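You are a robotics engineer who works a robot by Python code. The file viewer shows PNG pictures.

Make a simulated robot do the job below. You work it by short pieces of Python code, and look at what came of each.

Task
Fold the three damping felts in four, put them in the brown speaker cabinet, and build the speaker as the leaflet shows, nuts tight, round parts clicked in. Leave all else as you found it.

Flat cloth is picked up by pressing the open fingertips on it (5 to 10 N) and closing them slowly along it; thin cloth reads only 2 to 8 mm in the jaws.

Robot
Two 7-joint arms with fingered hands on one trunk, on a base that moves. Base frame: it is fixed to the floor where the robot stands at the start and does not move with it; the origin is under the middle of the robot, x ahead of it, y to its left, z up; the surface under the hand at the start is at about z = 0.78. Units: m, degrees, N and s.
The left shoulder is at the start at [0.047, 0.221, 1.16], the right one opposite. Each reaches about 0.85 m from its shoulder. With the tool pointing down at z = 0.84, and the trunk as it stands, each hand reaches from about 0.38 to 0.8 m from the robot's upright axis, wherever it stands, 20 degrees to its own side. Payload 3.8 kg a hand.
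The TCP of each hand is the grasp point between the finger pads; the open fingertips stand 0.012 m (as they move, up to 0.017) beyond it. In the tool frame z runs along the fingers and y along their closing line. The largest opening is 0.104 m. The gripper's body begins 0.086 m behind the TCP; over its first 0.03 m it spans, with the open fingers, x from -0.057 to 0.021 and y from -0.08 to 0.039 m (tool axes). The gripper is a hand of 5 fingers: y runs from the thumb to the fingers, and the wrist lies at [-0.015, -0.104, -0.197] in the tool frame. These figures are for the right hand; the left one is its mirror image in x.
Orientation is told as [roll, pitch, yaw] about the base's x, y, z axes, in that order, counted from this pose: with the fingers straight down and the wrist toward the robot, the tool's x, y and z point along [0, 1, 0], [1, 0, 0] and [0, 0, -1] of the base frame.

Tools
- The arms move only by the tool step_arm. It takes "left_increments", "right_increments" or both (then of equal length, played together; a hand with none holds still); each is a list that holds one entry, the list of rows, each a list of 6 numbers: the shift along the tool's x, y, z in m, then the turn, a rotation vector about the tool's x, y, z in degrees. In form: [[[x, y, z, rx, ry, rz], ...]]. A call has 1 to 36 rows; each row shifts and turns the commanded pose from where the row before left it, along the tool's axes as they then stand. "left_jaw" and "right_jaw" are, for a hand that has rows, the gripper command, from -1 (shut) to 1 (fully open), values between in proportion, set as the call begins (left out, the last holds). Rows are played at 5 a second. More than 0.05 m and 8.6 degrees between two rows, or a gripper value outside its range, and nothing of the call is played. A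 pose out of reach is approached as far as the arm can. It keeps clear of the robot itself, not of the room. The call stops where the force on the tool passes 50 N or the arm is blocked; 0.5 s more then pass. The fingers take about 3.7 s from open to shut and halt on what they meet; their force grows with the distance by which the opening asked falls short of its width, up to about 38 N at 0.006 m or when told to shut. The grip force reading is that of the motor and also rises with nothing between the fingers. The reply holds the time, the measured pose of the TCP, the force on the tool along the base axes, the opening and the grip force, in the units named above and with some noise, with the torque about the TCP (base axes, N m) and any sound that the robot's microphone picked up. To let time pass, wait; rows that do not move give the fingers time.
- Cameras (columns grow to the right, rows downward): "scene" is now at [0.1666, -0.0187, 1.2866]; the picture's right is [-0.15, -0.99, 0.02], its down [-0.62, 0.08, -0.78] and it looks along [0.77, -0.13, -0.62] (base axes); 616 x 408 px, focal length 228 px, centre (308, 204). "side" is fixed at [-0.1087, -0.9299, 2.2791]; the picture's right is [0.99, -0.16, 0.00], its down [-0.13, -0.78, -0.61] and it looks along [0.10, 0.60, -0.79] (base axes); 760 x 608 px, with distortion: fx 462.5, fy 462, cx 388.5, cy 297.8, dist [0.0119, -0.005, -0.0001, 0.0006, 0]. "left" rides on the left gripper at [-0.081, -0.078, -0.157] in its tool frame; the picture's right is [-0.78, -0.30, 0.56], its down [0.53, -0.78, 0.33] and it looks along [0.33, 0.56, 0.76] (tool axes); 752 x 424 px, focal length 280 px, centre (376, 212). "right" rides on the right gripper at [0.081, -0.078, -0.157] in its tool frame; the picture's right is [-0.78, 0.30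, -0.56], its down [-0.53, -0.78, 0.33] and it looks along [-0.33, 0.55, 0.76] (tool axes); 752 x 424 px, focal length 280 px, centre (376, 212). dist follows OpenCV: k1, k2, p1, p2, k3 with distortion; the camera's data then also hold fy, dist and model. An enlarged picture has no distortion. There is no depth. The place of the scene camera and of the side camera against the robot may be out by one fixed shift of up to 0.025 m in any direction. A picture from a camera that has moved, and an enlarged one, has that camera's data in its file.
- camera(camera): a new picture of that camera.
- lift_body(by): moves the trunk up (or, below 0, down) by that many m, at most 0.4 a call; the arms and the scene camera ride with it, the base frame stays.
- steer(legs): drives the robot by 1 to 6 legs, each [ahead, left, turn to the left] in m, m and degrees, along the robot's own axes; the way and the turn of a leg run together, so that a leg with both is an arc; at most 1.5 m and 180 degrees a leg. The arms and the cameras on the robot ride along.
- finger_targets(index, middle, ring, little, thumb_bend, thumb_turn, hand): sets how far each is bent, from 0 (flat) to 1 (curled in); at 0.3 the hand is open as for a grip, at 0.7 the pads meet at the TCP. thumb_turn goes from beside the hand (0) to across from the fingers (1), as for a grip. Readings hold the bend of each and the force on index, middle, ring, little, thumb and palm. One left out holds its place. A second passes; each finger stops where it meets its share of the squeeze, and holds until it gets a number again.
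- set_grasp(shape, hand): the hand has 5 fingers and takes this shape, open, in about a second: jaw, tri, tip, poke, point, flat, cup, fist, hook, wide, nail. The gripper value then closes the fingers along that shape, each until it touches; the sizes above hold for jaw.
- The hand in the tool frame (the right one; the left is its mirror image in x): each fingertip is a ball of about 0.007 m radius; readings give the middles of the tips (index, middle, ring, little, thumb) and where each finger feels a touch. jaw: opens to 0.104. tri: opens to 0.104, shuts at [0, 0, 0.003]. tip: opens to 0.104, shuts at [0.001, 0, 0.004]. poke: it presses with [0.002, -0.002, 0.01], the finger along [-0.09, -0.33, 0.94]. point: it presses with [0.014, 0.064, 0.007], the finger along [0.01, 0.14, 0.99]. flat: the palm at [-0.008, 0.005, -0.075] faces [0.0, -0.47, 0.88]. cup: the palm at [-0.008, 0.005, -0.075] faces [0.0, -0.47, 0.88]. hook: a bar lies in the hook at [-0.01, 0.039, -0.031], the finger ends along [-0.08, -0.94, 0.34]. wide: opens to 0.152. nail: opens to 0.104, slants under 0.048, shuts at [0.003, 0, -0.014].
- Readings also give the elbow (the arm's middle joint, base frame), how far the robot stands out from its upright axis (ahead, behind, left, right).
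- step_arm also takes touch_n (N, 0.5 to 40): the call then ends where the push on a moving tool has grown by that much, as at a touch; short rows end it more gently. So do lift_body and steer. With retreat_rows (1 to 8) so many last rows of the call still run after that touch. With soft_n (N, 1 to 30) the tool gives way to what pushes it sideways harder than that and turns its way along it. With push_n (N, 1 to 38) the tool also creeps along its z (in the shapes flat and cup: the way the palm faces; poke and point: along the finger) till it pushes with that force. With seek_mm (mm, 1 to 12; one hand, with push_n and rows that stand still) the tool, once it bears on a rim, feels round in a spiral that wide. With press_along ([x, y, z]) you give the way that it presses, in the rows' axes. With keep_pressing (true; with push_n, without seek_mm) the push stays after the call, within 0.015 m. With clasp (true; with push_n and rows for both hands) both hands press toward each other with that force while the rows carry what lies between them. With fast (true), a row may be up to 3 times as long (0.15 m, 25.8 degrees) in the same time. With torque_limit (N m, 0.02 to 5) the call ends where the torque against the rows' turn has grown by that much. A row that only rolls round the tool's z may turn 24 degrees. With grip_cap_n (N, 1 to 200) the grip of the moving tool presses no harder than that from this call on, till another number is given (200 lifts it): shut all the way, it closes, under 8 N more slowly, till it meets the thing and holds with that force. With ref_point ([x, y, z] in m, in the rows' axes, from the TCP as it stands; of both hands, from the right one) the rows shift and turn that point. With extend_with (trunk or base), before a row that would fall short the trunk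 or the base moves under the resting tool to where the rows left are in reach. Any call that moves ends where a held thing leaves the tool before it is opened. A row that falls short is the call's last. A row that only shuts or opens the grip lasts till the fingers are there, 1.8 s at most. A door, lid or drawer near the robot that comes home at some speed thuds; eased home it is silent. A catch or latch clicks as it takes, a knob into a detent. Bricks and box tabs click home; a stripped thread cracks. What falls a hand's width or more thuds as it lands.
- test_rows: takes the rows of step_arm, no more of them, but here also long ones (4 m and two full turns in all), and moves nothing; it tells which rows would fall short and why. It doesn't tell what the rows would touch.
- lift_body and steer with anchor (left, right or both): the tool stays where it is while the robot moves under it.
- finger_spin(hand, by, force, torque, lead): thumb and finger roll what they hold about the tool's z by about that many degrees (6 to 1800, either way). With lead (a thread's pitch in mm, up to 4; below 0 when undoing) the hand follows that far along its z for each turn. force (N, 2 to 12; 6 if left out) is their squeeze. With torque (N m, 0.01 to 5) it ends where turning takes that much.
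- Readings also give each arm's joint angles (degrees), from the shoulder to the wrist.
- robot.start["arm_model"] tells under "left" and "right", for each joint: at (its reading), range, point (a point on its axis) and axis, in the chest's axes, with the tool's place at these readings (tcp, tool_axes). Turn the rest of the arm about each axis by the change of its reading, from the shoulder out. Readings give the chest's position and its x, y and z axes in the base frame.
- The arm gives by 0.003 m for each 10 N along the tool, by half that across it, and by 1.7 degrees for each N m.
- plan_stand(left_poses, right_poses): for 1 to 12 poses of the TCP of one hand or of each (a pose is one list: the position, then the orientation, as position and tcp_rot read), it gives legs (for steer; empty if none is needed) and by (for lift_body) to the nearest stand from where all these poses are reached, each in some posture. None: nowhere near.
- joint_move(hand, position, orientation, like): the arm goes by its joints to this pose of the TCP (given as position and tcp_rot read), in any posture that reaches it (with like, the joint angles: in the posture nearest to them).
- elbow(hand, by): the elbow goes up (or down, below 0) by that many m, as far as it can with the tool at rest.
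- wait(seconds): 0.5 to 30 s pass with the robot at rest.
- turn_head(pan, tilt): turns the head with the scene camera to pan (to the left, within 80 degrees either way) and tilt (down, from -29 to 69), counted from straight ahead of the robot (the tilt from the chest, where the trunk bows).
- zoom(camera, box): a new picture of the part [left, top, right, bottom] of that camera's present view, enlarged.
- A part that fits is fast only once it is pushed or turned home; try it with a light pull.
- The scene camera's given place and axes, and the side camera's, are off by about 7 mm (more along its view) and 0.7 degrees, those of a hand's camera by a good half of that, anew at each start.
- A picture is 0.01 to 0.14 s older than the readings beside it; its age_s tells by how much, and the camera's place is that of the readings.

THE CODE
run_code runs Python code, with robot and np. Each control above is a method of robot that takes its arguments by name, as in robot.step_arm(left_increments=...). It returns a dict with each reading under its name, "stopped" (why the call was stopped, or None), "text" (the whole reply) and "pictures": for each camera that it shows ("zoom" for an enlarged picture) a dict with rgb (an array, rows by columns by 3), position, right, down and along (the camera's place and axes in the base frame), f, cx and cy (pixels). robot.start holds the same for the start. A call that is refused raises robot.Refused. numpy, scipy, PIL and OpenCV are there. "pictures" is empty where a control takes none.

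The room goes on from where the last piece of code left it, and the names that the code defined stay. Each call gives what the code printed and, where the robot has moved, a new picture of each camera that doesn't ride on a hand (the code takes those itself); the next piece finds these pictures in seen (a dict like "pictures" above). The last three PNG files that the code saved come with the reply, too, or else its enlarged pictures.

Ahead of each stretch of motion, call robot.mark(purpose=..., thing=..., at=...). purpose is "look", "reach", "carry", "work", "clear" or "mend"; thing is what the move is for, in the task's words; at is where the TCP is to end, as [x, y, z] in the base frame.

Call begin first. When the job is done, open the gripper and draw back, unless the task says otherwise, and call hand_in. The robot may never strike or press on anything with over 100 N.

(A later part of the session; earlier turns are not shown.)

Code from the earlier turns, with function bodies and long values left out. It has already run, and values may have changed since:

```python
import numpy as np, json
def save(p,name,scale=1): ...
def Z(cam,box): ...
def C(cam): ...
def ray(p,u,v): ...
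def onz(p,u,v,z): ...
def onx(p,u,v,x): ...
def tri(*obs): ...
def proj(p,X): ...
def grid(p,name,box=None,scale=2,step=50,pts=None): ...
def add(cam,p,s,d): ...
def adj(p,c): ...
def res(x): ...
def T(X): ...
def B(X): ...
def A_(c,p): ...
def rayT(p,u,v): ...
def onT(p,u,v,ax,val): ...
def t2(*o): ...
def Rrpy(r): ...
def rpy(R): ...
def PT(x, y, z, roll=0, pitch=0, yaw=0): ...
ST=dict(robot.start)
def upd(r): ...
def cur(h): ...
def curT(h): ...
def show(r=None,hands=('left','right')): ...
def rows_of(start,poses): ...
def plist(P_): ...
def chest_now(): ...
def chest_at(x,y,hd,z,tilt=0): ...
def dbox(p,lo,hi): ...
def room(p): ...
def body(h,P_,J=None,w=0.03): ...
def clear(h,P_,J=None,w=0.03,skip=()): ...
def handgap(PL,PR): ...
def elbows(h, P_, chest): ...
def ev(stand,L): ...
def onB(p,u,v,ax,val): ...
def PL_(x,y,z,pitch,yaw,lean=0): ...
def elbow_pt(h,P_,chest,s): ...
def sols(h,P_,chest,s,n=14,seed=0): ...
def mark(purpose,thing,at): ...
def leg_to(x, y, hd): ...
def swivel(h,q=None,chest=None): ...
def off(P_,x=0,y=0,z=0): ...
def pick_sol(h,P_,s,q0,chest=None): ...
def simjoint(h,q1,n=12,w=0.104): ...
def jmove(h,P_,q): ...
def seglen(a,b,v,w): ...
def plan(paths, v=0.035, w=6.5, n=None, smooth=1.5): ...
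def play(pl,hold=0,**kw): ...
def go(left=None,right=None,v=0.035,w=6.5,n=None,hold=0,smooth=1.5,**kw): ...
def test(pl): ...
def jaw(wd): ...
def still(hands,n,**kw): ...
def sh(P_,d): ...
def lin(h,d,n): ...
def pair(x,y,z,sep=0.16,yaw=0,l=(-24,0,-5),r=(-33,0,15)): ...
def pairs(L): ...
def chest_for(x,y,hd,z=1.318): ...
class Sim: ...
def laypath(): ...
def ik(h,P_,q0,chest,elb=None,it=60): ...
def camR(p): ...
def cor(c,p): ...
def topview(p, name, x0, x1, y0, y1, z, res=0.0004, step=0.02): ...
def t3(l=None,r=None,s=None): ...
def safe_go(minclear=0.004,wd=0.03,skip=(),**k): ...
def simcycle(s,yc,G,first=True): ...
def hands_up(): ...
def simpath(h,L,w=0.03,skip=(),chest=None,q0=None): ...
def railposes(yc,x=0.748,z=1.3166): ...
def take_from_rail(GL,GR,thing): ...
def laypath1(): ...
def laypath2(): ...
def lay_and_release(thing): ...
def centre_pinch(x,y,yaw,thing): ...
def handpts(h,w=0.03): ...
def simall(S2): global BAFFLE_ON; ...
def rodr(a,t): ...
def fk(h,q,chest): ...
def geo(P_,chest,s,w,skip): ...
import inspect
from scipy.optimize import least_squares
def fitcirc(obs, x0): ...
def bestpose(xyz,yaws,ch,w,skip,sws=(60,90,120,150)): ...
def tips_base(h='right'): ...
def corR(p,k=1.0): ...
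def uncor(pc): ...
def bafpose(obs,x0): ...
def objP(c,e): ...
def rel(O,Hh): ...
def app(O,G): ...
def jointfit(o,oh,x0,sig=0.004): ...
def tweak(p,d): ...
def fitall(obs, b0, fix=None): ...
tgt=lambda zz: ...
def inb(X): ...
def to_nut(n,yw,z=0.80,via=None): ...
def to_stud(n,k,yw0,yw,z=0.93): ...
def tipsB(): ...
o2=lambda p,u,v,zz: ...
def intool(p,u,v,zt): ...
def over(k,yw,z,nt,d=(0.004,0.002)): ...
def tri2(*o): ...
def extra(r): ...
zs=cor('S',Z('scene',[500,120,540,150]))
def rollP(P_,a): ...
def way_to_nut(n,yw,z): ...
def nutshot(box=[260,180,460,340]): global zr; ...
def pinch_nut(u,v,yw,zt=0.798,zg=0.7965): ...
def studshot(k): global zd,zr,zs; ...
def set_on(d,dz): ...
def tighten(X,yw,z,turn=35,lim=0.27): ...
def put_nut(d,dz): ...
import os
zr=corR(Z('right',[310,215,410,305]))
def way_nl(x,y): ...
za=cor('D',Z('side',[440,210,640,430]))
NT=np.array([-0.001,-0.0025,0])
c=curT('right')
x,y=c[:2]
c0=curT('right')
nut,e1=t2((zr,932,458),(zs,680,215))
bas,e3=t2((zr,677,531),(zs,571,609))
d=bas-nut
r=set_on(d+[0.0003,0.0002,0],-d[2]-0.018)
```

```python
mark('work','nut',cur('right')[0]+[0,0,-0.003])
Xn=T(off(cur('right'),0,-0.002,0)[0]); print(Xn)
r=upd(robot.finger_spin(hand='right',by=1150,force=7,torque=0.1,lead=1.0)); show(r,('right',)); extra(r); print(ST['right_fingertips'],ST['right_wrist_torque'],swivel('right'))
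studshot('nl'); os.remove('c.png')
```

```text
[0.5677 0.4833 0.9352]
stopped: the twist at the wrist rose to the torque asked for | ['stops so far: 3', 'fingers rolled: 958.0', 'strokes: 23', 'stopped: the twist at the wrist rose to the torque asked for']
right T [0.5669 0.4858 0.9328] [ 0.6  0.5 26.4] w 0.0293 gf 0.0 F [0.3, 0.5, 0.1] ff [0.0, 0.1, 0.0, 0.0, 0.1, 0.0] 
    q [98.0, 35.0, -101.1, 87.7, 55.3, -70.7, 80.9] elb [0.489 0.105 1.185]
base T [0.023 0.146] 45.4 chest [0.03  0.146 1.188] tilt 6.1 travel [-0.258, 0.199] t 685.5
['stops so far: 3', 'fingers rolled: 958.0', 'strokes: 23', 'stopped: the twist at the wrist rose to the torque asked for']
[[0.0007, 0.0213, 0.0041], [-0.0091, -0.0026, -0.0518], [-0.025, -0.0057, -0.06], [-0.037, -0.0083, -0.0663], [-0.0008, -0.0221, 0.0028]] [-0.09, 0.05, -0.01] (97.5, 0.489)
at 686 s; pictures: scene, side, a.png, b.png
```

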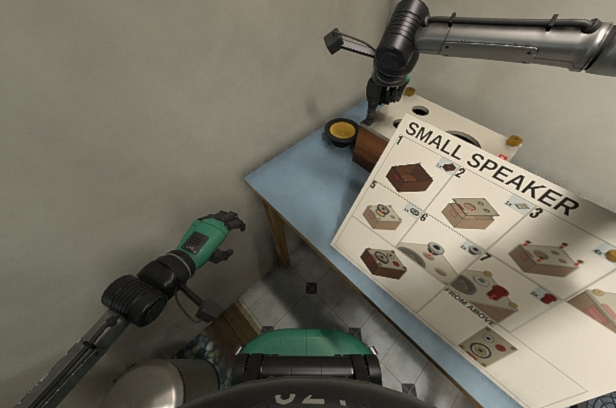

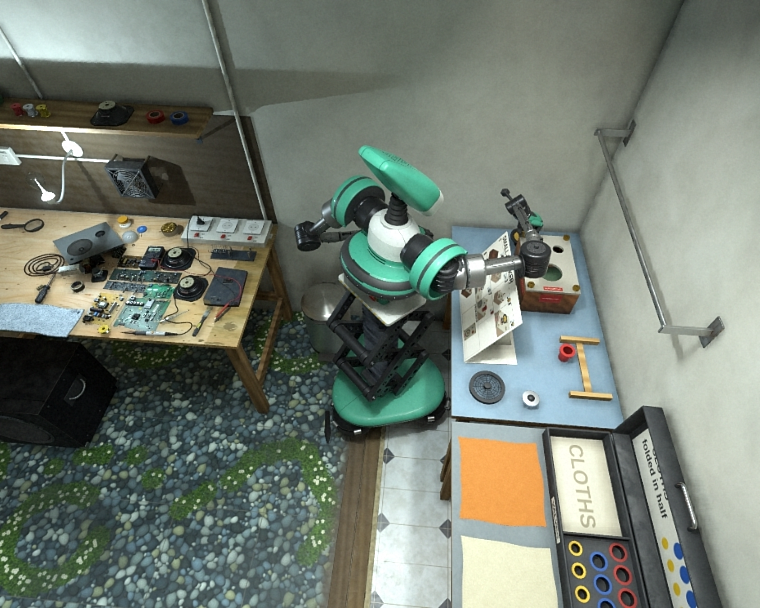

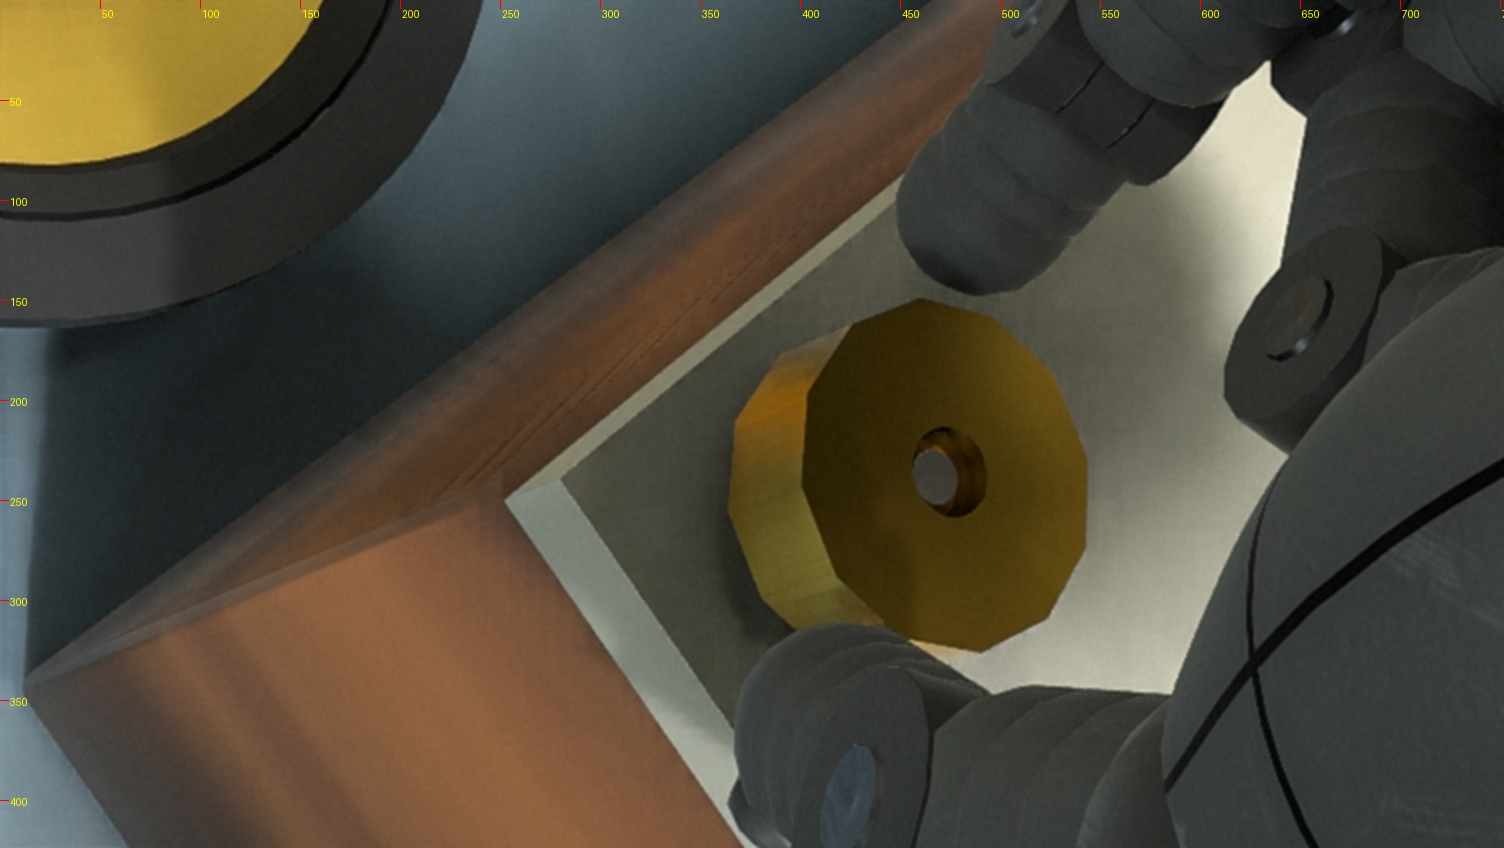

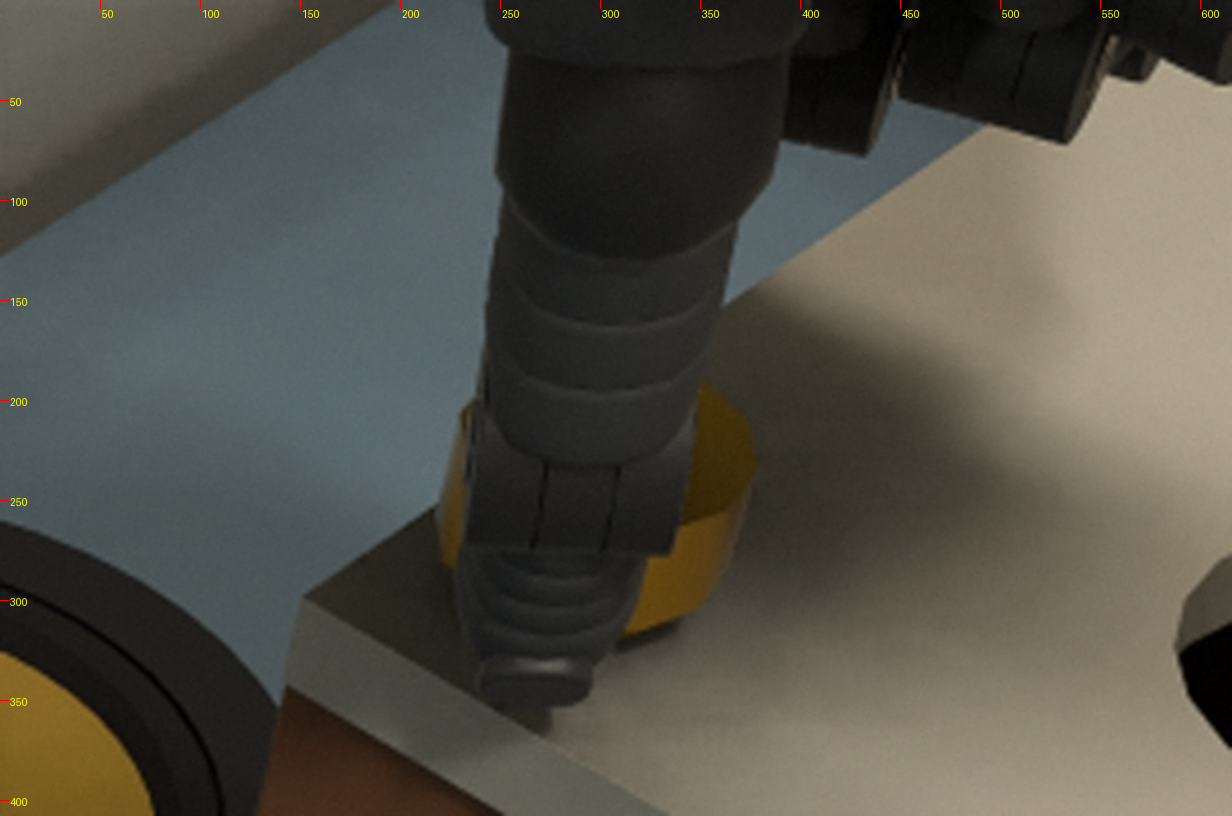

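```python
X=o2(zr,949,472,0.9307); print(X)
with Sim() as s: s.go('turn',{'right':[PT(X[0],X[1],0.93,0,0,-8)]},w=0.03,skip=('table','cab'))
r=tighten(X[:2],27,0.9303,turn=35)
zr=corR(Z('right',[310,215,410,305])); grid(zr,'a.png',scale=1,step=50)
rawW=C('right'); save(rawW,'b.png',2)
```

```text
[0.5666 0.4829 0.9307]
   turn r (0.05, 'leaf', 20) row 6 / 7 err 0.0001 [ 94  24 -95  77  53 -94 107] (92.8, 0.524, 0.156)
stopped: None | ["right joints allow a turn about the tool's z of: [80.0, -120.0]", 'stops so far: 3']
right T [0.5672 0.484  0.9294] [-0.1 -0.2 27. ] w 0.0167 gf 29.9 F [0.0, 0.5, 0.2] ff [27.9, 0.0, 0.0, 0.0, 28.2, 0.0] 
    q [97.9, 35.3, -101.5, 88.4, 54.1, -70.7, 81.1] elb [0.49  0.104 1.184]
base T [0.023 0.146] 45.4 chest [0.03  0.146 1.188] tilt 6.1 travel [-0.258, 0.199] t 687.7
[[0.0005, 0.015, 0.0048], [-0.0076, -0.0037, -0.0534], [-0.0246, -0.0074, -0.0614], [-0.0358, -0.0073, -0.0674], [-0.0008, -0.0169, 0.0017]] [[0.0002, 0.0125, 0.0039], None, None, None, [0.0, -0.0133, 0.0015]] [-0.06, 0.05, 0.04]
stopped: stopped in row 9 (right hand): the torque grew by the amount asked; the commanded pose is now the measured one | ["right joints allow a turn about the tool's z of: [70.0, -140.0]", 'stops so far: 3', 'stopped in row 9 (right hand): the torque grew by the amount asked; the commanded pose is now the measured one']
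right T [0.5672 0.4845 0.9293] [0.2 0.  8.5] w 0.0156 gf 30.2 F [1.9, 3.0, 0.2] ff [33.8, 0.1, 0.1, 0.0, 31.4, 0.0] 
    q [97.8, 29.1, -101.5, 83.0, 55.1, -82.1, 96.6] elb [0.48  0.135 1.183]
base T [0.023 0.146] 45.4 chest [0.03  0.147 1.188] tilt 6.2 travel [-0.257, 0.2] t 690.7
[[0.0006, 0.0151, 0.0036], [-0.0084, -0.0025, -0.0586], [-0.0253, -0.0037, -0.0661], [-0.0371, -0.0052, -0.0697], [-0.004, -0.0175, 0.0028]] [[0.0, 0.0116, 0.0042], None, None, None, [-0.0018, -0.0131, 0.0021]] [-0.06, 0.03, 0.32]
at 691 s; pictures: scene, side, a.png, b.png
```

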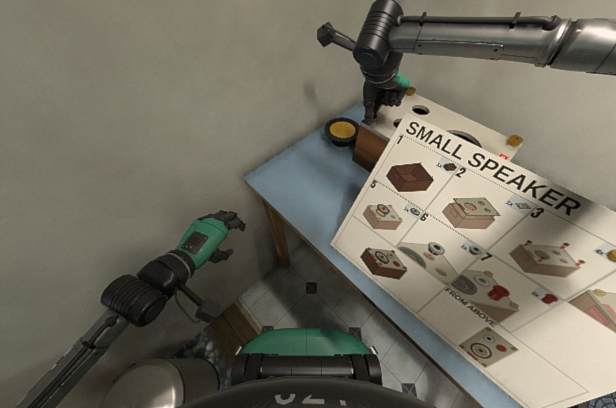

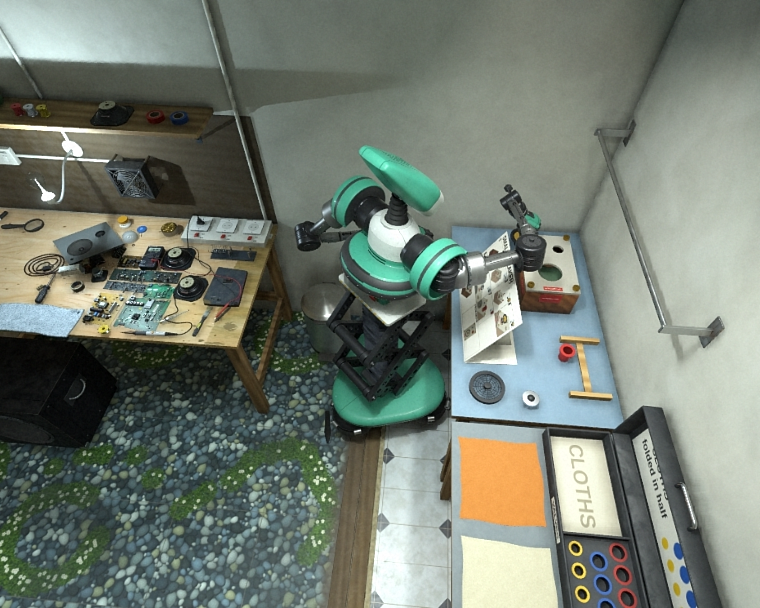

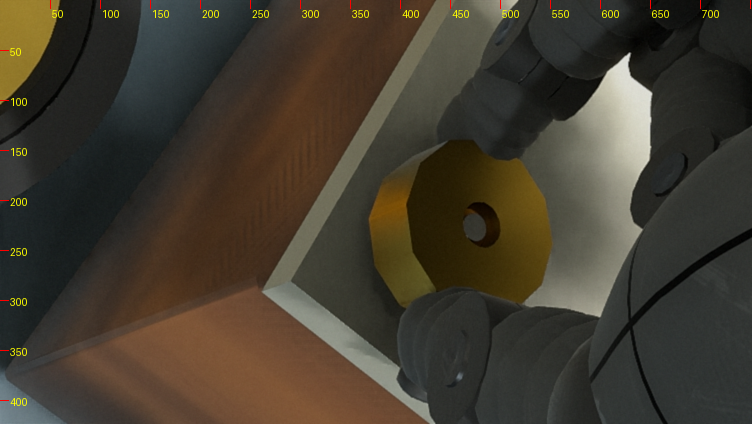

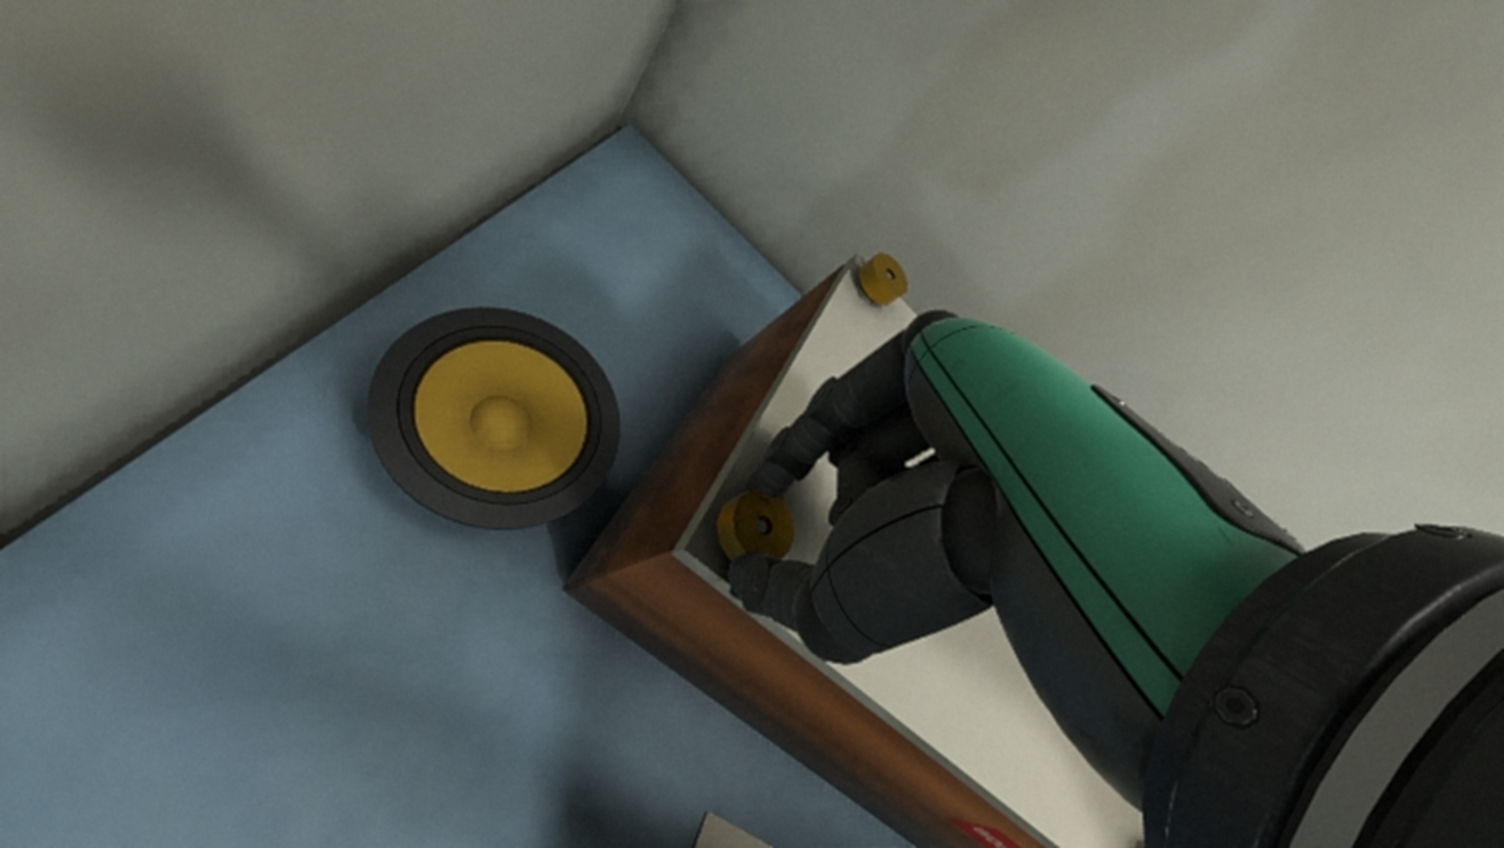

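```python
a=corR(rawW); h=lambda L:[(u/2,v/2) for u,v in L]
pts=[(415,408),(489,340),(587,420),(512,492),(440,357),(560,362),(440,463),(565,468)]
for zz in (0.822,0.826,0.83):
    Q=np.array([o2(a,u,v,zz) for u,v in pts]); s=least_squares(lambda c: np.hypot(Q[:,0]-c[0],Q[:,1]-c[1])-c[2],[0.58,0.57,0.036]); print(zz,s.x,np.abs(s.fun).max())
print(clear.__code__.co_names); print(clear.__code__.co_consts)
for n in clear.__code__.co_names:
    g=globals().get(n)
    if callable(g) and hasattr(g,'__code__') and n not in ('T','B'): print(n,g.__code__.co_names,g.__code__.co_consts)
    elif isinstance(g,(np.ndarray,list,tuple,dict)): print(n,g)
```

```text
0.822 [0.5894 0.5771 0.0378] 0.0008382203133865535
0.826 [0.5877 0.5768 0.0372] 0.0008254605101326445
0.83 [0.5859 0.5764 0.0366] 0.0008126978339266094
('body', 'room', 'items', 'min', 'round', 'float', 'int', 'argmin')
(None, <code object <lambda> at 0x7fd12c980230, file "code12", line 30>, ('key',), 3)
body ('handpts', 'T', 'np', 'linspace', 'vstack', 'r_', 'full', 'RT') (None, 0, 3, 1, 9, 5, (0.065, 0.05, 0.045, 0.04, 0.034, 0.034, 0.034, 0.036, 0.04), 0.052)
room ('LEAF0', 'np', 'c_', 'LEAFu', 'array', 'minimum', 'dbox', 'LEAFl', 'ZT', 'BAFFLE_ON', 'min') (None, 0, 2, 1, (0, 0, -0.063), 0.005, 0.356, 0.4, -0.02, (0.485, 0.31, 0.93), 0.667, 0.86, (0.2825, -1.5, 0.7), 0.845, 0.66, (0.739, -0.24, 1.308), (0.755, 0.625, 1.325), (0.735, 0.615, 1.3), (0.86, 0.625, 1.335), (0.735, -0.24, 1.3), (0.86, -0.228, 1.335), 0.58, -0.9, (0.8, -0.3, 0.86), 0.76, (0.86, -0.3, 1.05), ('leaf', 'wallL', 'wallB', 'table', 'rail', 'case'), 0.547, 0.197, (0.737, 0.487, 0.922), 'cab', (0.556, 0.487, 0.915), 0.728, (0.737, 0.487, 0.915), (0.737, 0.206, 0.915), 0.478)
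at 691 s; pictures: none, as the robot has not moved
```

```python
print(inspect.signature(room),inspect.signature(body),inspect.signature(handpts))
room0=room
o_=room0(np.array([[0.5,0.3,1.0],[0.4,0.2,1.2]])); print(o_)
A0=np.array([[0.4796,0.3549],[0.33,-0.0602]]); A1=np.array([[0.460,0.363],[0.3268,-0.0575]])
ang=np.arctan2(*(A1[0]-A1[1])[::-1])-np.arctan2(*(A0[0]-A0[1])[::-1]); print(np.degrees(ang))
R2=np.array([[np.cos(ang),-np.sin(ang)],[np.sin(ang),np.cos(ang)]])
def room(Pts,*a,**k):
    d=room0(Pts,*a,**k); Q=np.array(Pts,float).copy(); Q[:,:2]=(Q[:,:2]-A1.mean(0))@R2+A0.mean(0)
    d['leaf']=room0(Q,*a,**k)['leaf']; return d
print(room(np.array([[0.5,0.3,1.0],[0.4,0.2,1.2]]))['leaf'])
WA_=np.array([0.587,0.5765])
for yw in (10,15,20,25,30,40):
    P_=off(PT(*WA_,0.827,0,0,yw),0.004,0,0)
    print(yw,clear('right',P_,None,0.125,('table','leaf','wallL')),clear('right',P_,None,0.125,('table','leaf','cab')))
    for st in [(0.023,0.146,45.4,1.188),(0.023,0.20,45.4,1.188),(0.023,0.20,50,1.21),(0.023,0.24,45,1.23)]:
        print('    ',st,[(lambda g: None if g is None else (round(float(g[0]),3),g[2]))(geo(P_,chest_for(*st),sw,0.125,('table','cab','wallL'))) for sw in (75,90,105,120,140)])
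```

```text
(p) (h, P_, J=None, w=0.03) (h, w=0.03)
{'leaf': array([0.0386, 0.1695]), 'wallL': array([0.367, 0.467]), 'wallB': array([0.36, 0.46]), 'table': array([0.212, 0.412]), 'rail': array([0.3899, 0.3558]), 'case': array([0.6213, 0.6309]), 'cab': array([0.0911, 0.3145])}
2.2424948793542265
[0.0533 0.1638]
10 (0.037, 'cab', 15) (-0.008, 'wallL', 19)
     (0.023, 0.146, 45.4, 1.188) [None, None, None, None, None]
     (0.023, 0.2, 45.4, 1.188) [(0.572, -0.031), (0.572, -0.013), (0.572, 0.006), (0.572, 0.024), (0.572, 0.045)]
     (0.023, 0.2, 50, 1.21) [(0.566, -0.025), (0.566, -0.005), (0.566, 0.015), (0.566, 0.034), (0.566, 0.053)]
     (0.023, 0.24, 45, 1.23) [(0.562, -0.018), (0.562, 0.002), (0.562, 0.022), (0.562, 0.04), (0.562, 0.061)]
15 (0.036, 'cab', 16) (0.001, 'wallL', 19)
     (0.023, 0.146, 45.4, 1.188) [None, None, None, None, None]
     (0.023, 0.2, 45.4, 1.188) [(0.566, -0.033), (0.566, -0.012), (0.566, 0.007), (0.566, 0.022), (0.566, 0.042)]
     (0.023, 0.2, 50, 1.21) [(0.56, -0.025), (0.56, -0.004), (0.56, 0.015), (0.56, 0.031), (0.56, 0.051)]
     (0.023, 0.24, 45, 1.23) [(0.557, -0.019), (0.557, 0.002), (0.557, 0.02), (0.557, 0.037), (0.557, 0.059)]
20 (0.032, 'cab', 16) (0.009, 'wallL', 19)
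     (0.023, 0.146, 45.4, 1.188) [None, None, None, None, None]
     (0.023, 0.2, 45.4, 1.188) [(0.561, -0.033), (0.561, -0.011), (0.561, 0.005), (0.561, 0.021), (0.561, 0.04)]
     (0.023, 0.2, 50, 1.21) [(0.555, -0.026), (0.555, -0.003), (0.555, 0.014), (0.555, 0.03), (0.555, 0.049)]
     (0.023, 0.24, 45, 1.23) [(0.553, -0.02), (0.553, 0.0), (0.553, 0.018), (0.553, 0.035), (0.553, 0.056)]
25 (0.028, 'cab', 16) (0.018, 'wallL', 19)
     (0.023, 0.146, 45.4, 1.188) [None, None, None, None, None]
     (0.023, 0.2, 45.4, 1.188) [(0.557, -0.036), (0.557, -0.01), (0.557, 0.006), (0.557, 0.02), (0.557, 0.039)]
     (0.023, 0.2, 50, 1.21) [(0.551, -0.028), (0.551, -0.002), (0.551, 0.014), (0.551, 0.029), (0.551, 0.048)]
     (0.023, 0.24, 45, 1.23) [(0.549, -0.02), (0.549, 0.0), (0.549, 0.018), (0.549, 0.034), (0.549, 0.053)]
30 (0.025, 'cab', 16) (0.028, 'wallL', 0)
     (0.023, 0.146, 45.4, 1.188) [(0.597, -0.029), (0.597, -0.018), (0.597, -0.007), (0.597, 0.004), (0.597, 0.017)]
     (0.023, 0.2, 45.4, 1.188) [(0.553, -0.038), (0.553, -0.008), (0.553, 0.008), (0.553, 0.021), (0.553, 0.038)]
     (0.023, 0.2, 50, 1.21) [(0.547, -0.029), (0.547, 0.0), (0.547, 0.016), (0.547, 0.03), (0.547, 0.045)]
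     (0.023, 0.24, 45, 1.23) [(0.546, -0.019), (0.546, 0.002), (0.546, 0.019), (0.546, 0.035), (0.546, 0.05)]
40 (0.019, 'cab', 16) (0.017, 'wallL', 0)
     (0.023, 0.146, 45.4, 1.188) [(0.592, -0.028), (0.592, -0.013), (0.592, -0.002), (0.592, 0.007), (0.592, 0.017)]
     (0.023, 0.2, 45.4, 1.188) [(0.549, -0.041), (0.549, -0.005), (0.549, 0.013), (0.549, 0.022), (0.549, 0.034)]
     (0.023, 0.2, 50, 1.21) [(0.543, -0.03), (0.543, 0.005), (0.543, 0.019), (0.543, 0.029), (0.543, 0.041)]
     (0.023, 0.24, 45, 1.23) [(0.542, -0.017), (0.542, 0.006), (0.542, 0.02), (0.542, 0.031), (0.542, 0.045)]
at 691 s; pictures: none, as the robot has not moved
```

```python
K3={'woof':((0.587,0.5765,0.827),[25,30,35],0.125,('table','cab','wallL'),(110,)),
    'big':((0.646,0.292,0.925),[50,65,80],0.125,('cab',),(90,)),
    'twH':((0.61,0.419,0.93),[50,65,80],0.07,('cab',),(90,)),
    'poH':((0.692,0.419,0.93),[50,65],0.07,('cab',),(90,)),
    'port':((0.69,-0.005,0.835),[30,50,70],0.07,('table',),(90,)),
    'tw':((0.549,-0.193,0.812),[0,20,40],0.07,('table',),(90,)),
    'gr':((0.406,-0.153,0.806),[-40,-20,0,20],0.04,('table',),(60,90))}
q0=np.array([100,110,-110,95,100,-45,-30.])
for st in [(0.023,0.20,45.4,1.22),(0.023,0.21,42,1.22),(0.023,0.21,42,1.25),(0.023,0.22,38,1.22),(0.023,0.225,40,1.24)]:
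    ch=chest_for(*st); print(st)
    for k,(xyz,yaws,w,skip,sws) in K3.items():
        b=bestpose(xyz,yaws,ch,w,skip,sws)
        s_=''
        if len(b)>1 and k in('tw','gr','port'):
            qq,e=pick_sol('right',PT(*xyz,0,0,b[1]),b[2],q0,ch); s_=f'{qq.round(0)} {e:.4f}'
        print('   ',k,round(b[0],3),b[1:],s_)
```

```text
(0.023, 0.2, 45.4, 1.22)
    woof 0.017 (35, 110, 0.566, 15, 0.017) 
    big 0.04 (80, 90, 0.463, 74, 0.063) 
    twH 0.04 (80, 90, 0.479, 56, 0.043) 
    poH 0.04 (65, 90, 0.528, 51, 0.062) 
    port 0.04 (70, 90, 0.53, 70, 0.059) [ 137.  113. -143.   75.  115.  -55.  -71.] 0.0000
    tw 0.04 (40, 90, 0.484, 36, 0.071) [ 106.  144. -123.   89.  120.  -43.  -69.] 0.0000
    gr 0.04 (20, 90, 0.362, 2, 0.073) [  65.  144. -138.  120.   72.   15.    4.] 0.0000
(0.023, 0.21, 42, 1.22)
    woof 0.015 (35, 110, 0.571, 11, 0.015) 
    big 0.04 (80, 90, 0.471, 70, 0.063) 
    twH 0.04 (80, 90, 0.486, 52, 0.043) 
    poH 0.04 (65, 90, 0.536, 46, 0.061) 
    port 0.04 (70, 90, 0.537, 72, 0.057) [ 122.   99. -144.   72.  137.  -47.  -79.] 0.0000
    tw 0.04 (40, 90, 0.488, 41, 0.071) [ 116.  144. -122.   88.  108.  -50.  -64.] 0.0000
    gr 0.04 (20, 90, 0.364, 7, 0.073) [  68.  144. -135.  120.   62.   10.   13.] 0.0000
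(0.023, 0.21, 42, 1.25)
    woof 0.017 (35, 110, 0.587, 8, 0.017) 
    big 0.04 (80, 90, 0.483, 67, 0.066) 
    twH 0.04 (80, 90, 0.499, 50, 0.043) 
    poH 0.04 (65, 90, 0.547, 44, 0.077) 
    port 0.04 (70, 90, 0.551, 70, 0.057) [ 103.   90. -142.   67.  160.  -42.  -93.] 0.0000
    tw 0.04 (40, 90, 0.502, 42, 0.071) [ 119.  143. -127.   84.  108.  -47.  -67.] 0.0000
    gr 0.04 (20, 90, 0.382, 9, 0.073) [  77.  144. -140.  116.   57.    6.   13.] 0.0000
(0.023, 0.22, 38, 1.22)
    woof 0.012 (35, 110, 0.578, 7, 0.012) 
    big 0.04 (80, 90, 0.481, 65, 0.064) 
    twH 0.04 (80, 90, 0.496, 47, 0.043) 
    poH 0.04 (65, 90, 0.545, 41, 0.06) 
    port 0.04 (70, 90, 0.545, 73, 0.054) [ 105.   89. -135.   69.  149.  -45.  -86.] 0.0000
    tw 0.04 (40, 90, 0.493, 46, 0.071) [ 118.  138. -124.   86.  108.  -49.  -64.] 0.0000
    gr 0.04 (20, 90, 0.367, 13, 0.073) [  74.  144. -132.  119.   20.    5.   51.] 0.0000
(0.023, 0.225, 40, 1.24)
    woof 0.017 (35, 110, 0.577, 9, 0.017) 
    big 0.04 (80, 90, 0.482, 67, 0.066) 
    twH 0.04 (80, 90, 0.494, 50, 0.043) 
    poH 0.04 (65, 90, 0.543, 44, 0.071) 
    port 0.04 (70, 90, 0.553, 71, 0.051) [ 100.   89. -136.   66.  158.  -44.  -92.] 0.0000
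    tw 0.04 (40, 90, 0.506, 45, 0.071) [ 119.  140. -126.   82.  109.  -49.  -68.] 0.0000
    gr 0.04 (20, 90, 0.384, 11, 0.073) [  77.  144. -137.  115.   28.    6.   42.] 0.0000
at 691 s; pictures: none, as the robot has not moved
```

```python
SW=(0.023,0.202,44.5)
HB=np.array([0.646,0.292])
def PW(z,yw=30): return off(PT(*WA_,z,0,0,yw),0.005,0,0)
for sw in (0,150):
  with Sim() as s:
    s.stand(0.023,0.146,45.4,1.228); s.stand(*SW,1.228); print(curT('right'))
    s.go('above',{'right':[PW(0.955,22),PW(0.93)]},w=0.125,skip=('table',))
    if sw: s.elbow('right',sw); print(swivel('right'),np.round(ST['right_joint angles']))
    s.go('mid',{'right':[PW(0.87)]},w=0.125,skip=('table',))
    s.go('down',{'right':[PW(0.827)]},w=0.125,skip=('table','cab','wallL'))
    s.go('up',{'right':[PW(0.90),PW(1.0),PT(0.62,0.46,1.01,0,0,45),PT(*HB,1.0,0,0,65),PT(*HB,0.925,0,0,65)]},w=0.106,skip=('table','cab','wallL'))
```

```text
stand 0.023 0.146 45.4 [([0.16, 0.53, 0.82, 0.47, -25.59, 23.25], (0.078, 'wallL', 9)), ([0.56, 0.48, 0.99, 0.73, -1.46, 8.46], (0.079, 'cab', 12))]
stand 0.023 0.202 44.5 [([0.17, 0.58, 0.82, 0.47, -25.59, 22.35], (0.024, 'wallL', 9)), ([0.57, 0.53, 0.99, 0.73, -1.46, 7.56], (0.042, 'wallL', 19))]
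[ 0.5666  0.5291  0.9868  0.7323 -1.4577  7.5565]
   above r (0.017, 'wallL', 19) row 2 / 5 err 0.0001 [ 89  24 -99  68  54 -62  71] (95.9, 0.548, 0.2)
   mid r (0.027, 'wallL', 0) row 0 / 4 err 0.0001 [ 83  21 -98  62  49 -57  72] (94.4, 0.562, 0.204)
   down r (-0.001, 'leaf', 24) row 2 / 3 err 0.0002 [ 78  18 -98  56  46 -53  73] (93.2, 0.575, 0.212)
   up r (0.008, 'leaf', 24) row 0 / 18 err 0.0002 [ 74  81 -83 100  85 -40  -1] (95.7, 0.444, 0.209)
stand 0.023 0.146 45.4 [([0.16, 0.53, 0.82, 0.47, -25.59, 23.25], (0.078, 'wallL', 9)), ([0.56, 0.48, 0.99, 0.73, -1.46, 8.46], (0.079, 'cab', 12))]
stand 0.023 0.202 44.5 [([0.17, 0.58, 0.82, 0.47, -25.59, 22.35], (0.024, 'wallL', 9)), ([0.57, 0.53, 0.99, 0.73, -1.46, 7.56], (0.042, 'wallL', 19))]
[ 0.5666  0.5291  0.9868  0.7323 -1.4577  7.5565]
   above r (0.017, 'wallL', 19) row 2 / 5 err 0.0001 [ 89  24 -99  68  54 -62  71] (95.9, 0.548, 0.2)
   elbow by 0.102
(142.3, 0.548) [ 113.   10. -144.   68.   87.  -39.   81.]
   mid r (0.027, 'wallL', 0) row 0 / 4 err 0.0001 [ 104    9 -143   62   81  -37   85] (139.8, 0.562, 0.251)
   down r (0.038, 'leaf', 25) row 2 / 3 err 0.0002 [  97    8 -142   56   77  -36   86] (138.2, 0.575, 0.258)
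   up r (0.045, 'leaf', 25) row 0 / 18 err 0.0 [ 106   79 -120  100   89  -35    0] (102.8, 0.444, 0.254)
at 691 s; pictures: none, as the robot has not moved
```

```python
mark('clear','nut',cur('right')[0]+[0,0,0.04])
r=still(['right'],1,right_jaw=jaw(0.04),grip_cap_n=20)
r=upd(robot.lift_body(by=0.042)); show(r); print(swivel('right'))
assert not r['stopped']
mark('reach','woofer',PW(0.827)[0])
r=upd(robot.set_grasp(shape='wide',hand='right')); print(r['stopped'],ST['right_width'],ST['right_fingertips'])
r=upd(robot.steer(legs=[leg_to(*SW)])); show(r); print(swivel('right'))
assert not r['stopped']
jw=lambda w: 2*w/0.152-1
r=safe_go(right=[PW(0.965,22),PW(0.94)],v=0.025,wd=0.13,skip=('table',),minclear=0.008,right_jaw=jw(0.128)); show(r,('right',)); print(swivel('right'),ST['right_fingertips'])
rawW2=C('right'); save(rawW2,'a.png',2)
```

```text
stopped: None | ['stops so far: 3']
left T [0.1627 0.5296 0.8114] [  0.4 -24.2  23.3] w 0.046 gf 0.0 F [-0.1, 0.7, 0.0] ff [0.0, 0.1, 0.0, 0.0, 0.1, 0.0] 
    q [-31.3, 34.0, -8.3, 126.4, 13.4, -22.5, 9.5] elb [-0.311  0.356  1.008]
right T [0.5672 0.4836 0.9703] [-0.1  0.2  8.1] w 0.0395 gf 0.1 F [0.2, 0.4, 0.1] ff [0.0, 0.1, 0.1, 0.1, 0.0, 0.0] 
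    q [66.3, 22.6, -58.9, 79.3, 23.5, -96.6, 76.8] elb [0.441 0.136 1.109]
base T [0.023 0.146] 45.4 chest [0.023 0.139 1.23 ] tilt 4.0 travel [-0.299, 0.158] t 693.4
(58.4, 0.516)
None 0.1509 [[0.0054, 0.0822, -0.014], [-0.0113, 0.0776, -0.0103], [-0.0278, 0.0755, -0.0122], [-0.048, 0.0692, -0.0297], [-0.0025, -0.0832, -0.0144]]
stopped: None | ['stops so far: 3']
left T [0.1684 0.581  0.8123] [  0.2 -24.1  22.4] w 0.046 gf 0.0 F [-0.5, 0.1, 0.1] ff [0.1, 0.1, 0.0, 0.0, 0.1, 0.0] 
    q [-31.2, 34.1, -8.3, 126.5, 13.7, -22.8, 9.6] elb [-0.308  0.417  1.008]
right T [0.5724 0.5291 0.972 ] [ 0.2 -0.1  7.1] w 0.152 gf 0.1 F [0.3, 0.3, 0.4] ff [0.0, 0.1, 0.0, 0.0, 0.0, 0.0] 
    q [66.4, 22.7, -59.0, 79.4, 23.4, -96.4, 77.1] elb [0.441 0.183 1.109]
base T [0.024 0.207] 44.6 chest [0.022 0.192 1.23 ] tilt 3.9 travel [-0.298, 0.158] t 695.9
(58.5, 0.515)
Traceback (most recent call last):
  File "code162", line 10, in <module>
    r=safe_go(right=[PW(0.965,22),PW(0.94)],v=0.025,wd=0.13,skip=('table',),minclear=0.008,right_jaw=jw(0.128)); show(r,('right',)); print(swivel('right'),ST['right_fingertips'])
  File "code52", line 7, in safe_go
    if not ok: raise Exception(f"not moved: {t} {sm}")
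               ^^^^^^^^^^^^^^^^^^^^^^^^^^^^^^^^^^^^^^^
Exception: not moved: ['every row is in reach'] {'right': {'worst': (-0.003, 'leaf', 20), 'row': 0, 'n': 6, 'err': 0.0001, 'q': array([ 69.,  21., -63.,  69.,  31., -75.,  58.]), 'sw': (62.2, 0.545, 0.2)}}
at 696 s; pictures: scene, side
```

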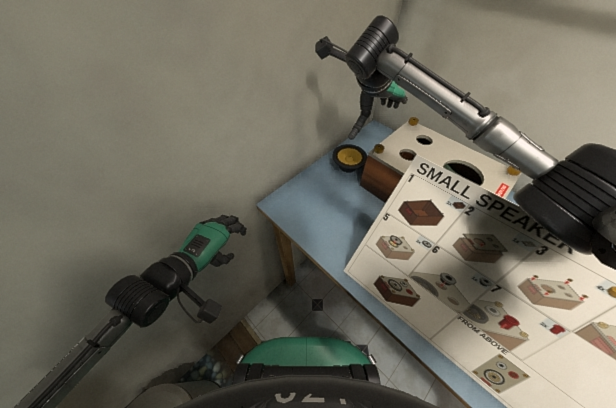

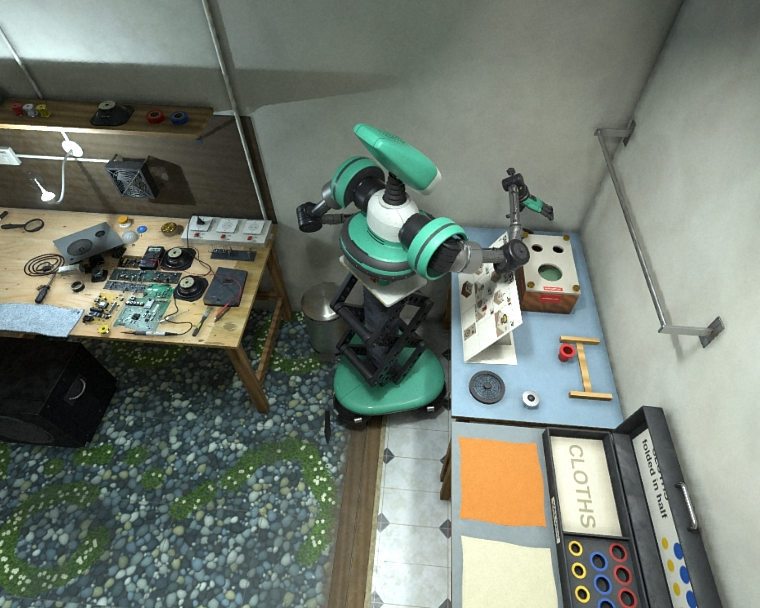

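```python
with Sim() as s:
    s.elbow('right',135); print(swivel('right'),np.round(ST['right_joint angles']))
r=upd(robot.elbow(hand='right',by=0.20)); show(r,('right',)); print(swivel('right'))
za=cor('D',Z('side',[440,210,640,430])); save(za,'b.png',2)
```

```text
elbow by 0.215
(134.8, 0.512) [ 119.   16. -137.   81.   82.  -61.  104.]
stopped: None | ['stops so far: 3']
right T [0.5722 0.5296 0.9715] [ 0.3 -0.1  7. ] w 0.152 gf 0.1 F [0.4, 0.2, 0.4] ff [0.1, 0.0, 0.0, 0.0, 0.1, 0.0] 
    q [115.2, 18.0, -132.2, 79.5, 77.7, -64.3, 103.3] elb [0.44  0.209 1.309]
base T [0.024 0.207] 44.6 chest [0.022 0.193 1.229] tilt 4.0 travel [-0.298, 0.158] t 698.0
(129.1, 0.515)
at 698 s; pictures: scene, side, b.png
```

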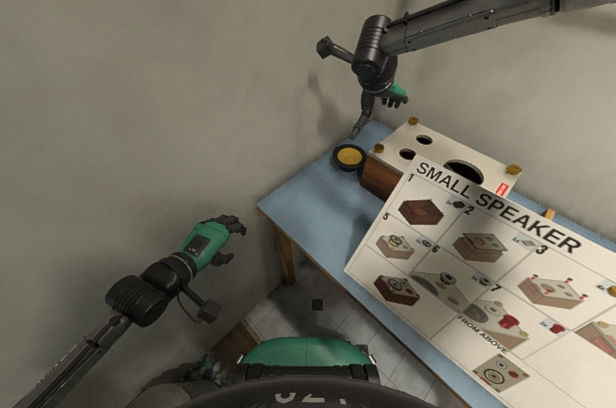

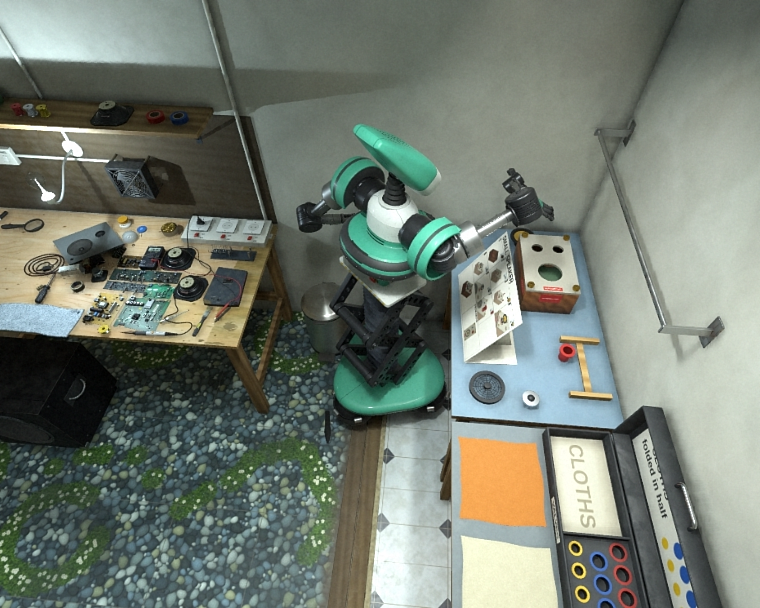

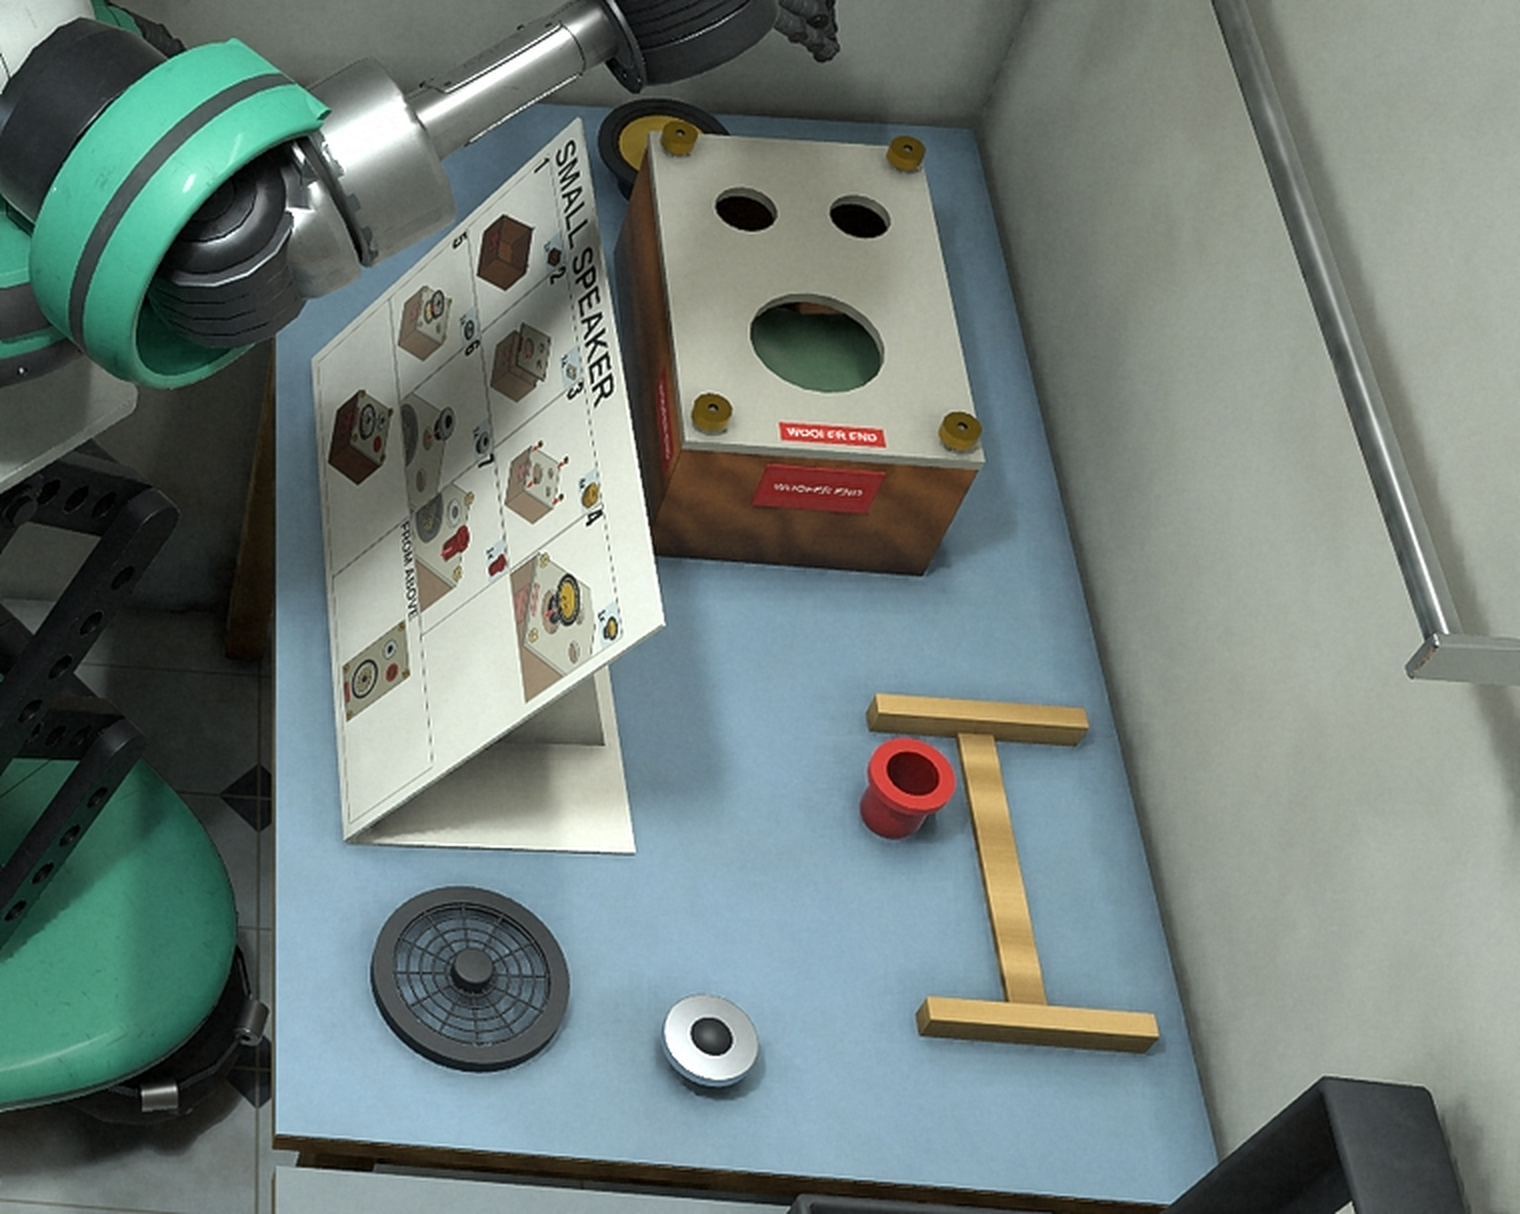

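```python
r=safe_go(right=[PW(0.962,22),PW(0.93),PW(0.885)],v=0.02,wd=0.13,skip=('table',),minclear=0.008,right_jaw=jw(0.126)); show(r,('right',)); print(swivel('right'),ST['right_fingertips'])
tp=tipsB()
rawW2=C('right'); a=corR(rawW2); grid(a,'a.png',scale=2,step=0,pts=tp)
zs=cor('S',Z('scene',[310,100,400,180])); grid(zs,'b.png',scale=2,step=0)
topview(a,'c.png',0.50,0.68,0.48,0.67,0.826)
```

```text
stopped: None | ["right joints allow a turn about the tool's z of: [50.0, -30.0]", 'stops so far: 3']
right T [0.5843 0.5809 0.8854] [-0.3  0.  30.2] w 0.1258 gf 0.0 F [0.2, 0.3, 0.4] ff [0.0, 0.1, 0.0, 0.0, 0.0, 0.0] 
    q [95.9, 17.1, -121.2, 63.2, 65.2, -49.6, 79.2] elb [0.445 0.225 1.218]
base T [0.024 0.207] 44.6 chest [0.022 0.193 1.229] tilt 4.0 travel [-0.298, 0.158] t 700.3
(116.7, 0.559) [[0.0064, 0.0694, -0.0039], [-0.0106, 0.0697, -0.0024], [-0.0268, 0.0701, -0.0073], [-0.0428, 0.0676, -0.0273], [0.0002, -0.0712, -0.0044]]
at 700 s; pictures: scene, side, a.png, b.png, c.png
```

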